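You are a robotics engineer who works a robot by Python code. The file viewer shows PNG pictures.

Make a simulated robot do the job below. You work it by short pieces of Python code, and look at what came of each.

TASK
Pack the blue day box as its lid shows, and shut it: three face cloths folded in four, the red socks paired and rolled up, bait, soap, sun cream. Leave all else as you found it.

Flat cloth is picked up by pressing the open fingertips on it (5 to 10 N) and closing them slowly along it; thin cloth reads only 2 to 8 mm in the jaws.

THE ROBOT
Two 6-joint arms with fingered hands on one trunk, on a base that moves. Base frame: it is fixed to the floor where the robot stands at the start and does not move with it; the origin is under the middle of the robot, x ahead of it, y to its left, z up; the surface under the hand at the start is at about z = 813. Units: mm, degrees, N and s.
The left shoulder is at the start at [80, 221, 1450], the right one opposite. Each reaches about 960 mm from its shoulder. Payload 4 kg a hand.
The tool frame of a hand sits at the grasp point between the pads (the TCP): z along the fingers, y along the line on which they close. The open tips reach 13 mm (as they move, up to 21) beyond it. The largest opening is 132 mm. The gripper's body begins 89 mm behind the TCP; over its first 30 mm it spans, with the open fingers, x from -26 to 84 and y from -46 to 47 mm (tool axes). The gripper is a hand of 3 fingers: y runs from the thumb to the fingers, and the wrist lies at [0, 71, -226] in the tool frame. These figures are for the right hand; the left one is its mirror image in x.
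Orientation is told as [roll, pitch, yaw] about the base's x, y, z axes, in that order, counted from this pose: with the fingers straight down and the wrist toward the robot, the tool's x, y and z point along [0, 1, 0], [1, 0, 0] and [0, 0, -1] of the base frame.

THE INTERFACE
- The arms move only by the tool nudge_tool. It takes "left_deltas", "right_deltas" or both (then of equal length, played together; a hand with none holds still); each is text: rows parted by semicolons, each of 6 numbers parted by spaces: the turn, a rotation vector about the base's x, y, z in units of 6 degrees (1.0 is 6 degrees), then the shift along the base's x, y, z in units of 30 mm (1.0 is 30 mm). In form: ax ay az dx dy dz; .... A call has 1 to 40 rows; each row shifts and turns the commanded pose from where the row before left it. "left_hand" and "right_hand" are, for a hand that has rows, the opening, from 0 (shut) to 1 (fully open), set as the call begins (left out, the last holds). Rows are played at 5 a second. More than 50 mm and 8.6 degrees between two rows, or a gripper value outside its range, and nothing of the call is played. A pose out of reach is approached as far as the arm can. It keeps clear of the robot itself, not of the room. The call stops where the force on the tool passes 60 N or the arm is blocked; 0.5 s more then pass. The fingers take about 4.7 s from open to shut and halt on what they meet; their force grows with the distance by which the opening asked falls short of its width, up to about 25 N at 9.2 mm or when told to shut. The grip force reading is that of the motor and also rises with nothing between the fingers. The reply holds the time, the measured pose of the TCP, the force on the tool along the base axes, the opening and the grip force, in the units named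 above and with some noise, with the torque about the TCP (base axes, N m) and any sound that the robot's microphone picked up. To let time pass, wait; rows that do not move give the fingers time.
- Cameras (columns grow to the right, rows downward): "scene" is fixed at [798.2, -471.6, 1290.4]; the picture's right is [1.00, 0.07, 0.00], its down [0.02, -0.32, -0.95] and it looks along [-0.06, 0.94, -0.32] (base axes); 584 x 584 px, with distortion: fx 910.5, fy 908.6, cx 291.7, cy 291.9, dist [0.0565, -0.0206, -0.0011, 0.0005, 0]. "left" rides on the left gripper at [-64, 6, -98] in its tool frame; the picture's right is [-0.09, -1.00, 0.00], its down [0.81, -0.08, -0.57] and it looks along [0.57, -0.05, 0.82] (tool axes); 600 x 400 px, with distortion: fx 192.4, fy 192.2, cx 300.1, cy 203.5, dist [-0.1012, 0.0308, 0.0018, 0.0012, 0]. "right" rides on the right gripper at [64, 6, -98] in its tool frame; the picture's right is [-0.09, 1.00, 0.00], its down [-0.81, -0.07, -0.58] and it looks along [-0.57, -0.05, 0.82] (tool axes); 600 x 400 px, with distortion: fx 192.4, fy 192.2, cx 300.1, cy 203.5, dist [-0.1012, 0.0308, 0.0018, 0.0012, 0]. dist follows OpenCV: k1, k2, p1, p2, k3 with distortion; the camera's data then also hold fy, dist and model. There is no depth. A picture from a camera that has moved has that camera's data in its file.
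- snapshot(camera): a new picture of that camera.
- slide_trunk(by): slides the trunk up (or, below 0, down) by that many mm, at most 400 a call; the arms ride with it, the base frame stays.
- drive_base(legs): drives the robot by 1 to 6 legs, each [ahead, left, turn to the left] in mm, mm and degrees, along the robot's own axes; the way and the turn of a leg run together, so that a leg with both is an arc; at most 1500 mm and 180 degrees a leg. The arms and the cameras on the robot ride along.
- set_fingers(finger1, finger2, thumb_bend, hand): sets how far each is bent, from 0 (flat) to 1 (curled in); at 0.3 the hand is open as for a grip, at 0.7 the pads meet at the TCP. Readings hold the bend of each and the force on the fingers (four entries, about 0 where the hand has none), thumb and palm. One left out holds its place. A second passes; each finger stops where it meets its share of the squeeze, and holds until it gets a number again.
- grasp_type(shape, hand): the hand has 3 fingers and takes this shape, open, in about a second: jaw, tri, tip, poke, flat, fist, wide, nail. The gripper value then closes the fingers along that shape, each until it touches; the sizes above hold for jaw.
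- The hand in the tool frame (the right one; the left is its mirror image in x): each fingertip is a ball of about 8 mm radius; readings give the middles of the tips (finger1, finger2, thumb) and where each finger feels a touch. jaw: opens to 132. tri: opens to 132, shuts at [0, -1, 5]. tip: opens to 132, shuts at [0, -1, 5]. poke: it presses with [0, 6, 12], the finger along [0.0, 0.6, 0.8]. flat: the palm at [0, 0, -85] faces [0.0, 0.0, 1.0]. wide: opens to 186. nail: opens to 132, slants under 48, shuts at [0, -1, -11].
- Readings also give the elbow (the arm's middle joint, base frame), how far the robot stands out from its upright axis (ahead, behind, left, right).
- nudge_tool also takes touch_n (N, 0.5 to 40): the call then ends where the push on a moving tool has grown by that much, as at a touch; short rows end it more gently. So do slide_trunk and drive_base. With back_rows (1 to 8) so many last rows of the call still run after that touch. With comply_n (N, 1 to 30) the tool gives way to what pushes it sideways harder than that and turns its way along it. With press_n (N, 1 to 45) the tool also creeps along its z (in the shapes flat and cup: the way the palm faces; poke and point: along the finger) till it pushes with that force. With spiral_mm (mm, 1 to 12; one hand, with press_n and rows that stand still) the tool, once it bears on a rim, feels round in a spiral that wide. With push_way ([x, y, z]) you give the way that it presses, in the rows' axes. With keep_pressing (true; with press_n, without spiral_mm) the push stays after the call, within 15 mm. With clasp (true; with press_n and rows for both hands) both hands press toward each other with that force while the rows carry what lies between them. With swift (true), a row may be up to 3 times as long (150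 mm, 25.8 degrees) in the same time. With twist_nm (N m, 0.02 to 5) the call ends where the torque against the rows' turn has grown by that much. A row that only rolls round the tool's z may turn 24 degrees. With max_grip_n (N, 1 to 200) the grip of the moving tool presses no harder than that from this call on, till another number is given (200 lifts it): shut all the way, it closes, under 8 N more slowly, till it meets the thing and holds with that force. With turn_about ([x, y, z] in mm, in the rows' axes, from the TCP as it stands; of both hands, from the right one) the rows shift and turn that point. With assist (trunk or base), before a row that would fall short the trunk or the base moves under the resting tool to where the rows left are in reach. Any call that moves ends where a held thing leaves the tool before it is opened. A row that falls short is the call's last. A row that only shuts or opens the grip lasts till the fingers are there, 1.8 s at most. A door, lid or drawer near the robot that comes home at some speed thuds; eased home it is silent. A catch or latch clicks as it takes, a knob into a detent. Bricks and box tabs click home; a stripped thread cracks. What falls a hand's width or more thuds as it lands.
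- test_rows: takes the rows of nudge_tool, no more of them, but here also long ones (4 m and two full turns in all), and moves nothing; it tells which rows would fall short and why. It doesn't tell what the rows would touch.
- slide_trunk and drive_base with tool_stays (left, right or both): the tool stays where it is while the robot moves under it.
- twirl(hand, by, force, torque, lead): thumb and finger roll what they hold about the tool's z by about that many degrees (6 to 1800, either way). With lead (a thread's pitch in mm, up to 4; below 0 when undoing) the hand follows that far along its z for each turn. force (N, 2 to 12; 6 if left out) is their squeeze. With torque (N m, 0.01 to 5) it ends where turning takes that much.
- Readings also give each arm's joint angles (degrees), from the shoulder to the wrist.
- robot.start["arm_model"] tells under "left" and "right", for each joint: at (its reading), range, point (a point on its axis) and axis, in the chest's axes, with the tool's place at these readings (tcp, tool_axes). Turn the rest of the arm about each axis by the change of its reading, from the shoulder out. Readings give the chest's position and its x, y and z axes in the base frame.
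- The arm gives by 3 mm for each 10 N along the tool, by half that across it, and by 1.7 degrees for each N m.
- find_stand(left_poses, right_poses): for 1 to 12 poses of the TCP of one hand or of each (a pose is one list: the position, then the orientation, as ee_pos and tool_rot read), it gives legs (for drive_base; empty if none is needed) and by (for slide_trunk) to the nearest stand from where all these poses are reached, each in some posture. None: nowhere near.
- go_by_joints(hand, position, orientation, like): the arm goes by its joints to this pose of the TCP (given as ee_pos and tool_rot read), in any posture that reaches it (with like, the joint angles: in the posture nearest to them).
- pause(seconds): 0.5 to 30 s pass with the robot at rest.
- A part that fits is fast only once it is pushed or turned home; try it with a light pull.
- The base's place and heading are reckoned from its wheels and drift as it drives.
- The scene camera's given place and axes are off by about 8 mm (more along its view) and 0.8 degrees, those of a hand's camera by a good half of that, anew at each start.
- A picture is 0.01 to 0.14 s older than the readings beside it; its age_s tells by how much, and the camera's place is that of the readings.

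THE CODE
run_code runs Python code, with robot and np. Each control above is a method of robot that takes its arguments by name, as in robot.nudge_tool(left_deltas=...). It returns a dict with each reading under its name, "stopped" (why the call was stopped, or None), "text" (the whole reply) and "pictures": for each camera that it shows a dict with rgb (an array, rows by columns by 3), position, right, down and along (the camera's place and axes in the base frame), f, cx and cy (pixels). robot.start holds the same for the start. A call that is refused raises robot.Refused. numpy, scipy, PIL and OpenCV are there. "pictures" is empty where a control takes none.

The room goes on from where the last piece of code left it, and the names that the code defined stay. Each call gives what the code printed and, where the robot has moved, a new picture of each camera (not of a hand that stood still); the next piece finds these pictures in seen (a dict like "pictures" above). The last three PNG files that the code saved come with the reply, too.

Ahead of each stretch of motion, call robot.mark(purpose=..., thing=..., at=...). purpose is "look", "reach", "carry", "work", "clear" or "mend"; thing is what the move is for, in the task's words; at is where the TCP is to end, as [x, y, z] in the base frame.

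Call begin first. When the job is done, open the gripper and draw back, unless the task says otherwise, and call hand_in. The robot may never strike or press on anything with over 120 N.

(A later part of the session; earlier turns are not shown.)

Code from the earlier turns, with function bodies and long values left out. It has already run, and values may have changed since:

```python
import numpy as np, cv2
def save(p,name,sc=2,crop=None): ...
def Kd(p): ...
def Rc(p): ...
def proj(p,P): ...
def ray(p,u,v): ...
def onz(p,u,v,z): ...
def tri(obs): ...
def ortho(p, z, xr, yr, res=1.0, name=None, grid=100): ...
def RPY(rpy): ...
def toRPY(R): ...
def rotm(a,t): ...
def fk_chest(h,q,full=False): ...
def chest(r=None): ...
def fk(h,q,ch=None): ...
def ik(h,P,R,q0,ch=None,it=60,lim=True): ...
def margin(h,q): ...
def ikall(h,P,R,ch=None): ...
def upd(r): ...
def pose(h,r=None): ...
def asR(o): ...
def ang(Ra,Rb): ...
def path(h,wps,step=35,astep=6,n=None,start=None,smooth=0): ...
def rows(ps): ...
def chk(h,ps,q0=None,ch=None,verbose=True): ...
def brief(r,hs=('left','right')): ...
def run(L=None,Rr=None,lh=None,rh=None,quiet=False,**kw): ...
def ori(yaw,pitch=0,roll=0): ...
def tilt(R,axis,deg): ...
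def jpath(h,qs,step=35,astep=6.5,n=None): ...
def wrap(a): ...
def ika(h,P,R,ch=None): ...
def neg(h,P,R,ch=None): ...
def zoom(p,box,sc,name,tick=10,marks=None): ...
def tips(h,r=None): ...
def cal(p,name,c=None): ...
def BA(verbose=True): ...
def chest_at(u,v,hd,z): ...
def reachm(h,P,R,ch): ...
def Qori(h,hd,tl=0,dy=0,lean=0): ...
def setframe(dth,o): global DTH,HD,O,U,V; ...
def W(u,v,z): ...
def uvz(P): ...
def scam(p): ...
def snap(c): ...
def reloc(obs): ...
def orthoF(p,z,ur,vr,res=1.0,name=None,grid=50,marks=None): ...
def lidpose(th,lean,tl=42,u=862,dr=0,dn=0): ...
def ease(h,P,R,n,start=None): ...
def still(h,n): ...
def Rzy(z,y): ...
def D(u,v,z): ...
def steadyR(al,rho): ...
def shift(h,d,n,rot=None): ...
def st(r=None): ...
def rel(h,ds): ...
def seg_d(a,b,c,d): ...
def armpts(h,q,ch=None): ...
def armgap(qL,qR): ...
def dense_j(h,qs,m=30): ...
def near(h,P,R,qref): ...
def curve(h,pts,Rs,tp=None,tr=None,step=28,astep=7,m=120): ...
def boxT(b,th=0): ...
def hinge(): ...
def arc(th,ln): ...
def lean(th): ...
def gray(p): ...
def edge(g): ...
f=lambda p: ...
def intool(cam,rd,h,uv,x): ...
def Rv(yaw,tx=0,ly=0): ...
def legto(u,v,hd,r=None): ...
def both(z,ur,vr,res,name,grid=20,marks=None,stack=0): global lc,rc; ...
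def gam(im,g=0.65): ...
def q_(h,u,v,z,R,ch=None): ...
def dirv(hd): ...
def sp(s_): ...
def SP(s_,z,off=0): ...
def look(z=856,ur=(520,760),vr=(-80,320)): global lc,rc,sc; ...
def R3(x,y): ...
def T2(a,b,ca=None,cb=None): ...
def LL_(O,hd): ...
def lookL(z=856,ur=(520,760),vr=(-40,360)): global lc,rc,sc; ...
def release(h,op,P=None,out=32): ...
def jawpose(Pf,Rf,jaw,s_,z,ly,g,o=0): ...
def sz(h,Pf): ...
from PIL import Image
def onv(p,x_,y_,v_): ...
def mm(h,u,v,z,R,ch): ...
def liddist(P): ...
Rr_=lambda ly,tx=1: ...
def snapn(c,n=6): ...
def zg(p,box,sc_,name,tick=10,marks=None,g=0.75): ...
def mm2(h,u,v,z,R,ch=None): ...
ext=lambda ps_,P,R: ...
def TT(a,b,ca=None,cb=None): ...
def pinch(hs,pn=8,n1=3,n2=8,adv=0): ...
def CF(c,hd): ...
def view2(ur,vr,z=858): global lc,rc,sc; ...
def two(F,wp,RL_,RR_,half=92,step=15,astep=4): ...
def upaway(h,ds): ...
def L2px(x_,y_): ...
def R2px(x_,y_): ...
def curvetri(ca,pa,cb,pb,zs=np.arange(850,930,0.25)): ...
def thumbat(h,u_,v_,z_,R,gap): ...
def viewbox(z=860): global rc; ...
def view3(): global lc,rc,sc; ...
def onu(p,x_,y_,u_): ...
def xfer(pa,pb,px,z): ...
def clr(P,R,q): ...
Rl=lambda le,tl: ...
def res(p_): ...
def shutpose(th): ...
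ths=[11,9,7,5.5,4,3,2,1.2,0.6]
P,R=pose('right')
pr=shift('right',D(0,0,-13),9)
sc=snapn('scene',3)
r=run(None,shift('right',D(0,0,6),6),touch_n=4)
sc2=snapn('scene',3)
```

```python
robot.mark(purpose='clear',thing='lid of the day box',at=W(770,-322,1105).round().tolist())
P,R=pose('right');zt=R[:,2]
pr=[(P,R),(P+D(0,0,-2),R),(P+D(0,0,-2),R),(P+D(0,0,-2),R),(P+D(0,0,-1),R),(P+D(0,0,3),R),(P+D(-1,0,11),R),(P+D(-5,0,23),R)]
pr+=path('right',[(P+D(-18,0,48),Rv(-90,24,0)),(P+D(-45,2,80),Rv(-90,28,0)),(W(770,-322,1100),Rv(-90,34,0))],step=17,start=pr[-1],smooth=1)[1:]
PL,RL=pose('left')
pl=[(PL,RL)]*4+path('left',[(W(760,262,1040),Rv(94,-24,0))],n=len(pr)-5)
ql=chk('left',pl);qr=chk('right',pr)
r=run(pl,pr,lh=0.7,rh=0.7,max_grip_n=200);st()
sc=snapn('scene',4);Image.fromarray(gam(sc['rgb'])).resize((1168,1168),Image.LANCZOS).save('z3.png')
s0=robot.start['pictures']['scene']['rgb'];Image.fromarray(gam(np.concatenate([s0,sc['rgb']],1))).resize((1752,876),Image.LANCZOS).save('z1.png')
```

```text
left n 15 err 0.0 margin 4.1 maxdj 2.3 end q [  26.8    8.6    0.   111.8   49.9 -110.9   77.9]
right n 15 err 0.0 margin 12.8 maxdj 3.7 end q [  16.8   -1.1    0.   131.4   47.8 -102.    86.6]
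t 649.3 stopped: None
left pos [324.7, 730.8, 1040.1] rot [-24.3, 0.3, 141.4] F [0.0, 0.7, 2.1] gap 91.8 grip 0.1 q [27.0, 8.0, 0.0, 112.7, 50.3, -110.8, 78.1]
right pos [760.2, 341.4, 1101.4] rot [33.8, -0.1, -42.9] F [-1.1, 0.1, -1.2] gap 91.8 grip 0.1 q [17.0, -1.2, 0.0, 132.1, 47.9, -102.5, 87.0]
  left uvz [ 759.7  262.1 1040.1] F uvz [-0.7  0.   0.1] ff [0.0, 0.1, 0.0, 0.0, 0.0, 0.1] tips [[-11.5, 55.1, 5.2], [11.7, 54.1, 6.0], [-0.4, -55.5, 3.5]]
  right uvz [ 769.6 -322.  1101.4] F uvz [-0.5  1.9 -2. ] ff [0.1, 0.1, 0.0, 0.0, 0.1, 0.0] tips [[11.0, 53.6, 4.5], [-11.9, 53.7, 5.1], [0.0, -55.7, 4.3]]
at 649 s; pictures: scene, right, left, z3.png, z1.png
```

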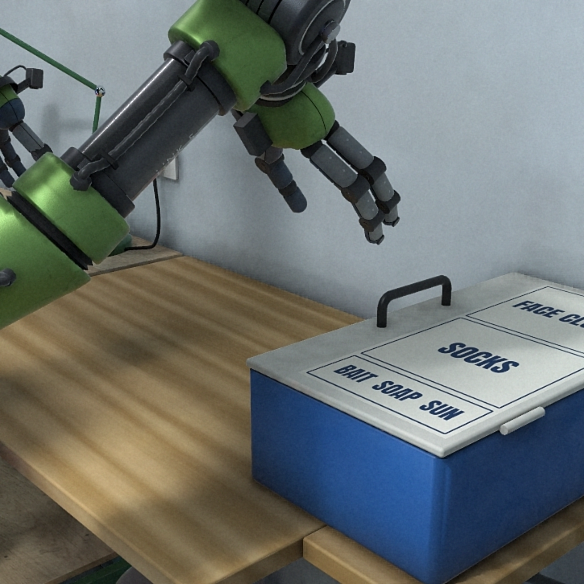

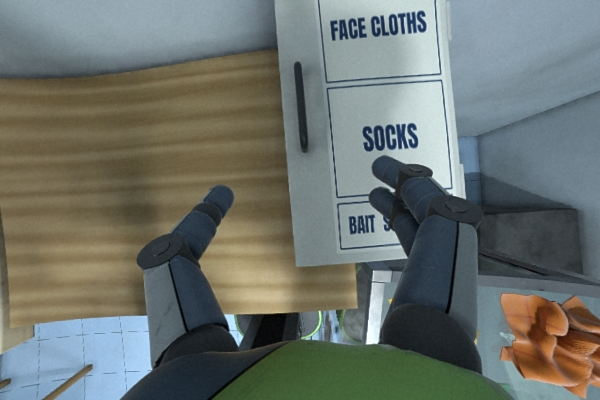

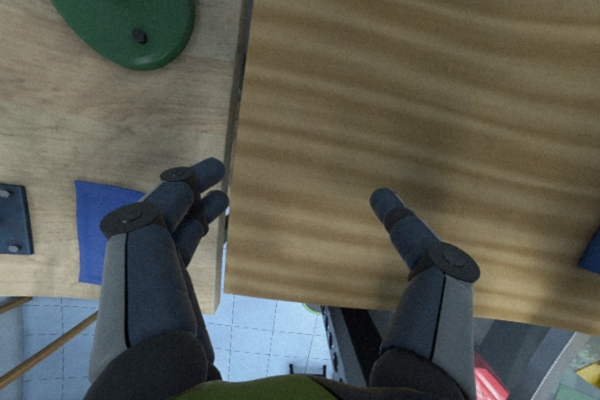

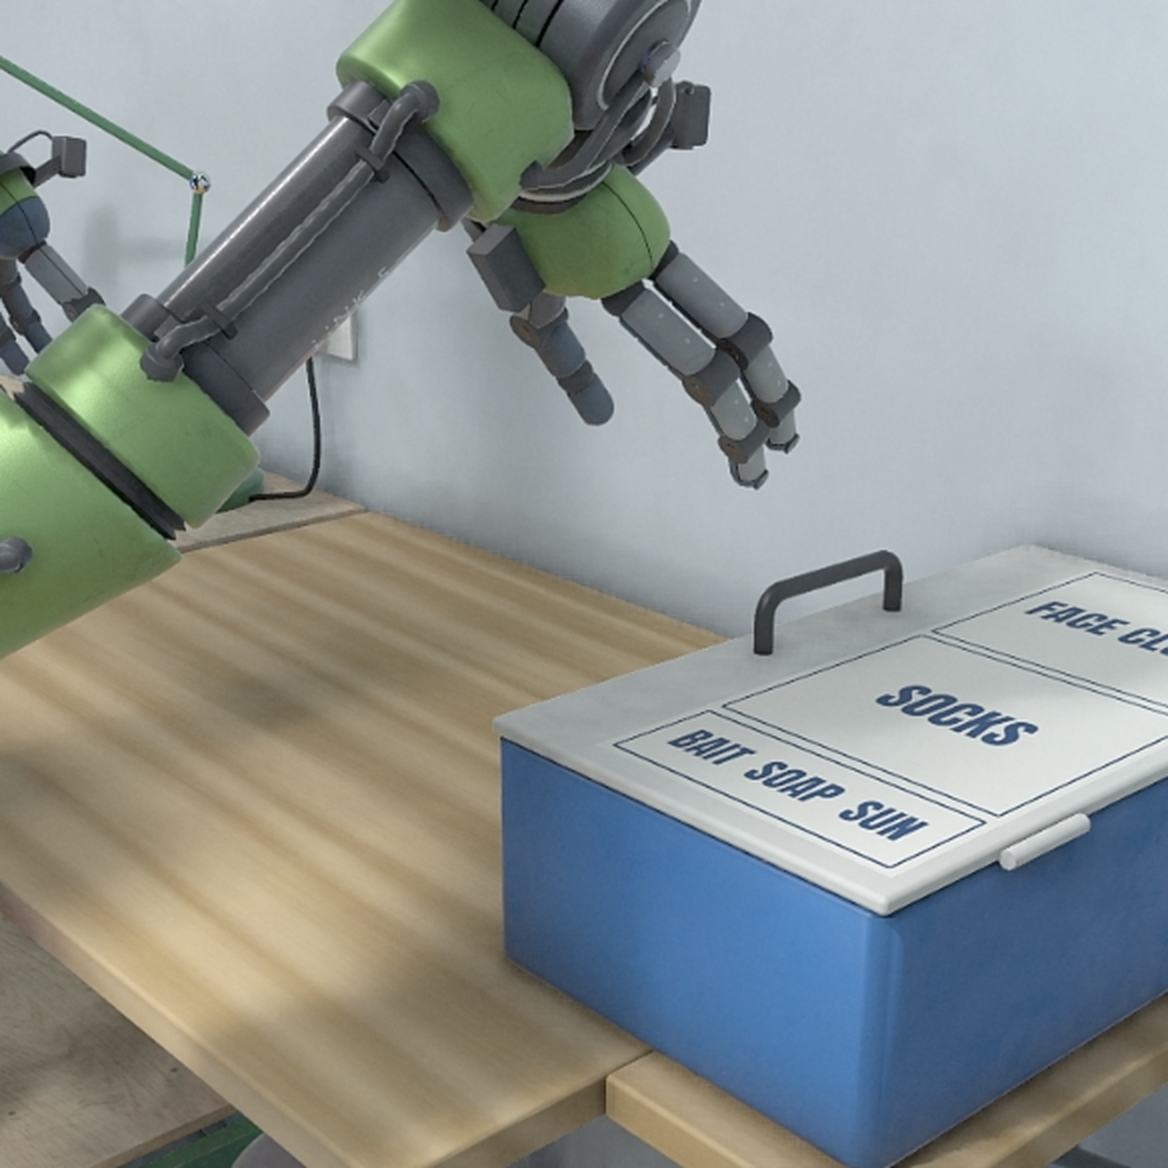

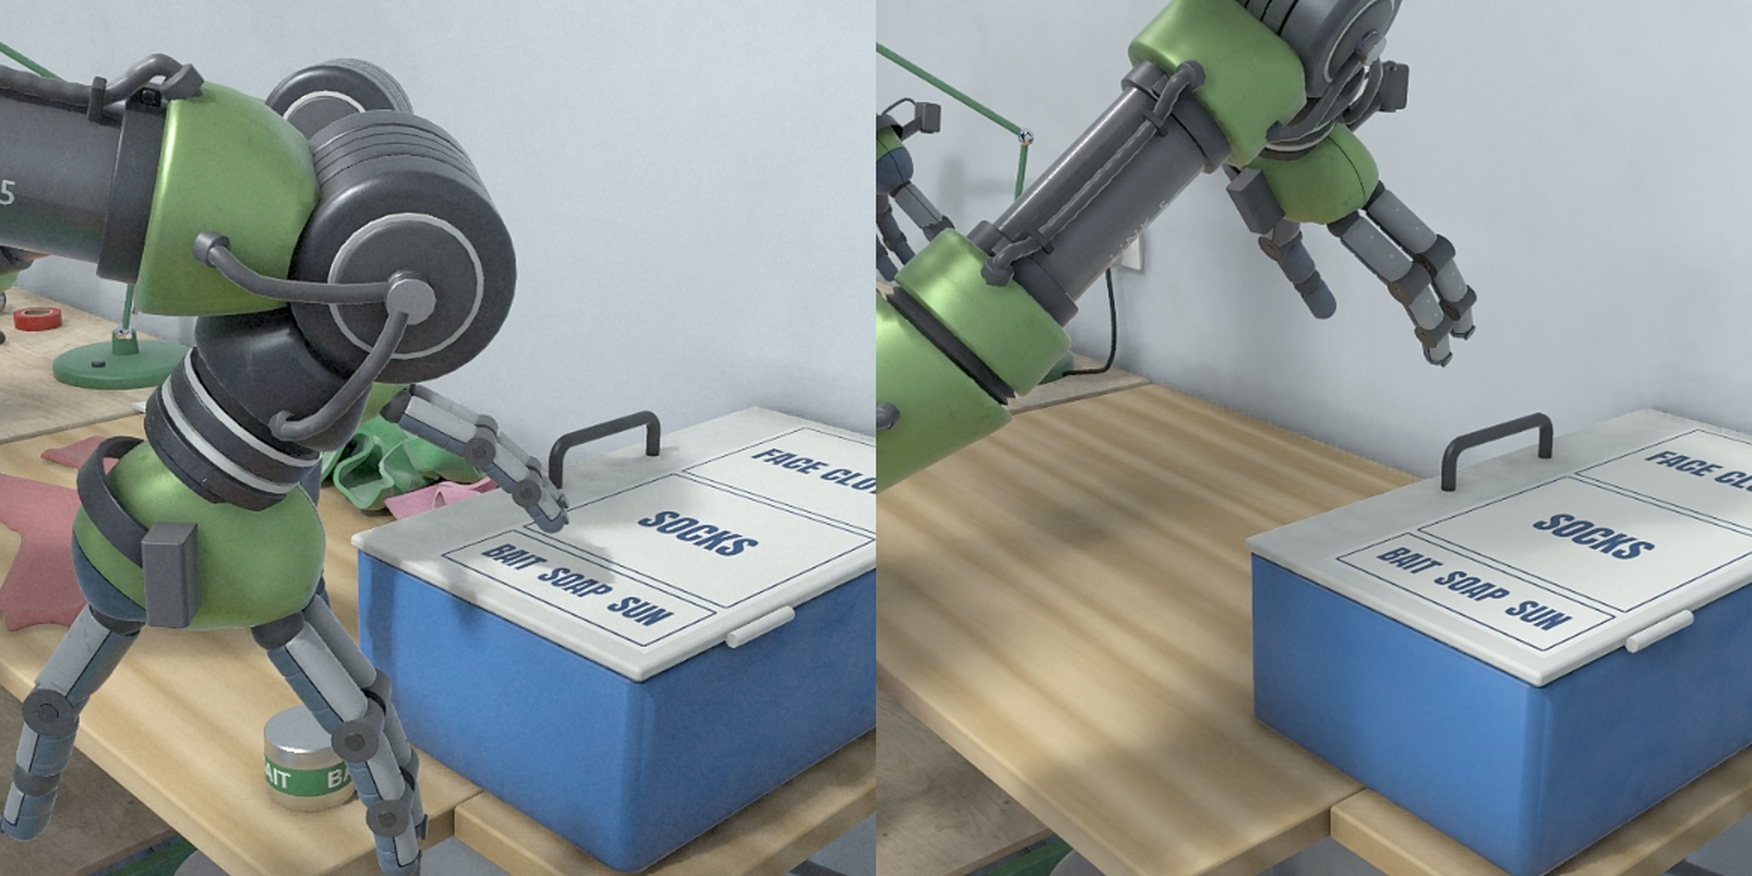

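Request:
hand_in()

```text
Handed in.
```

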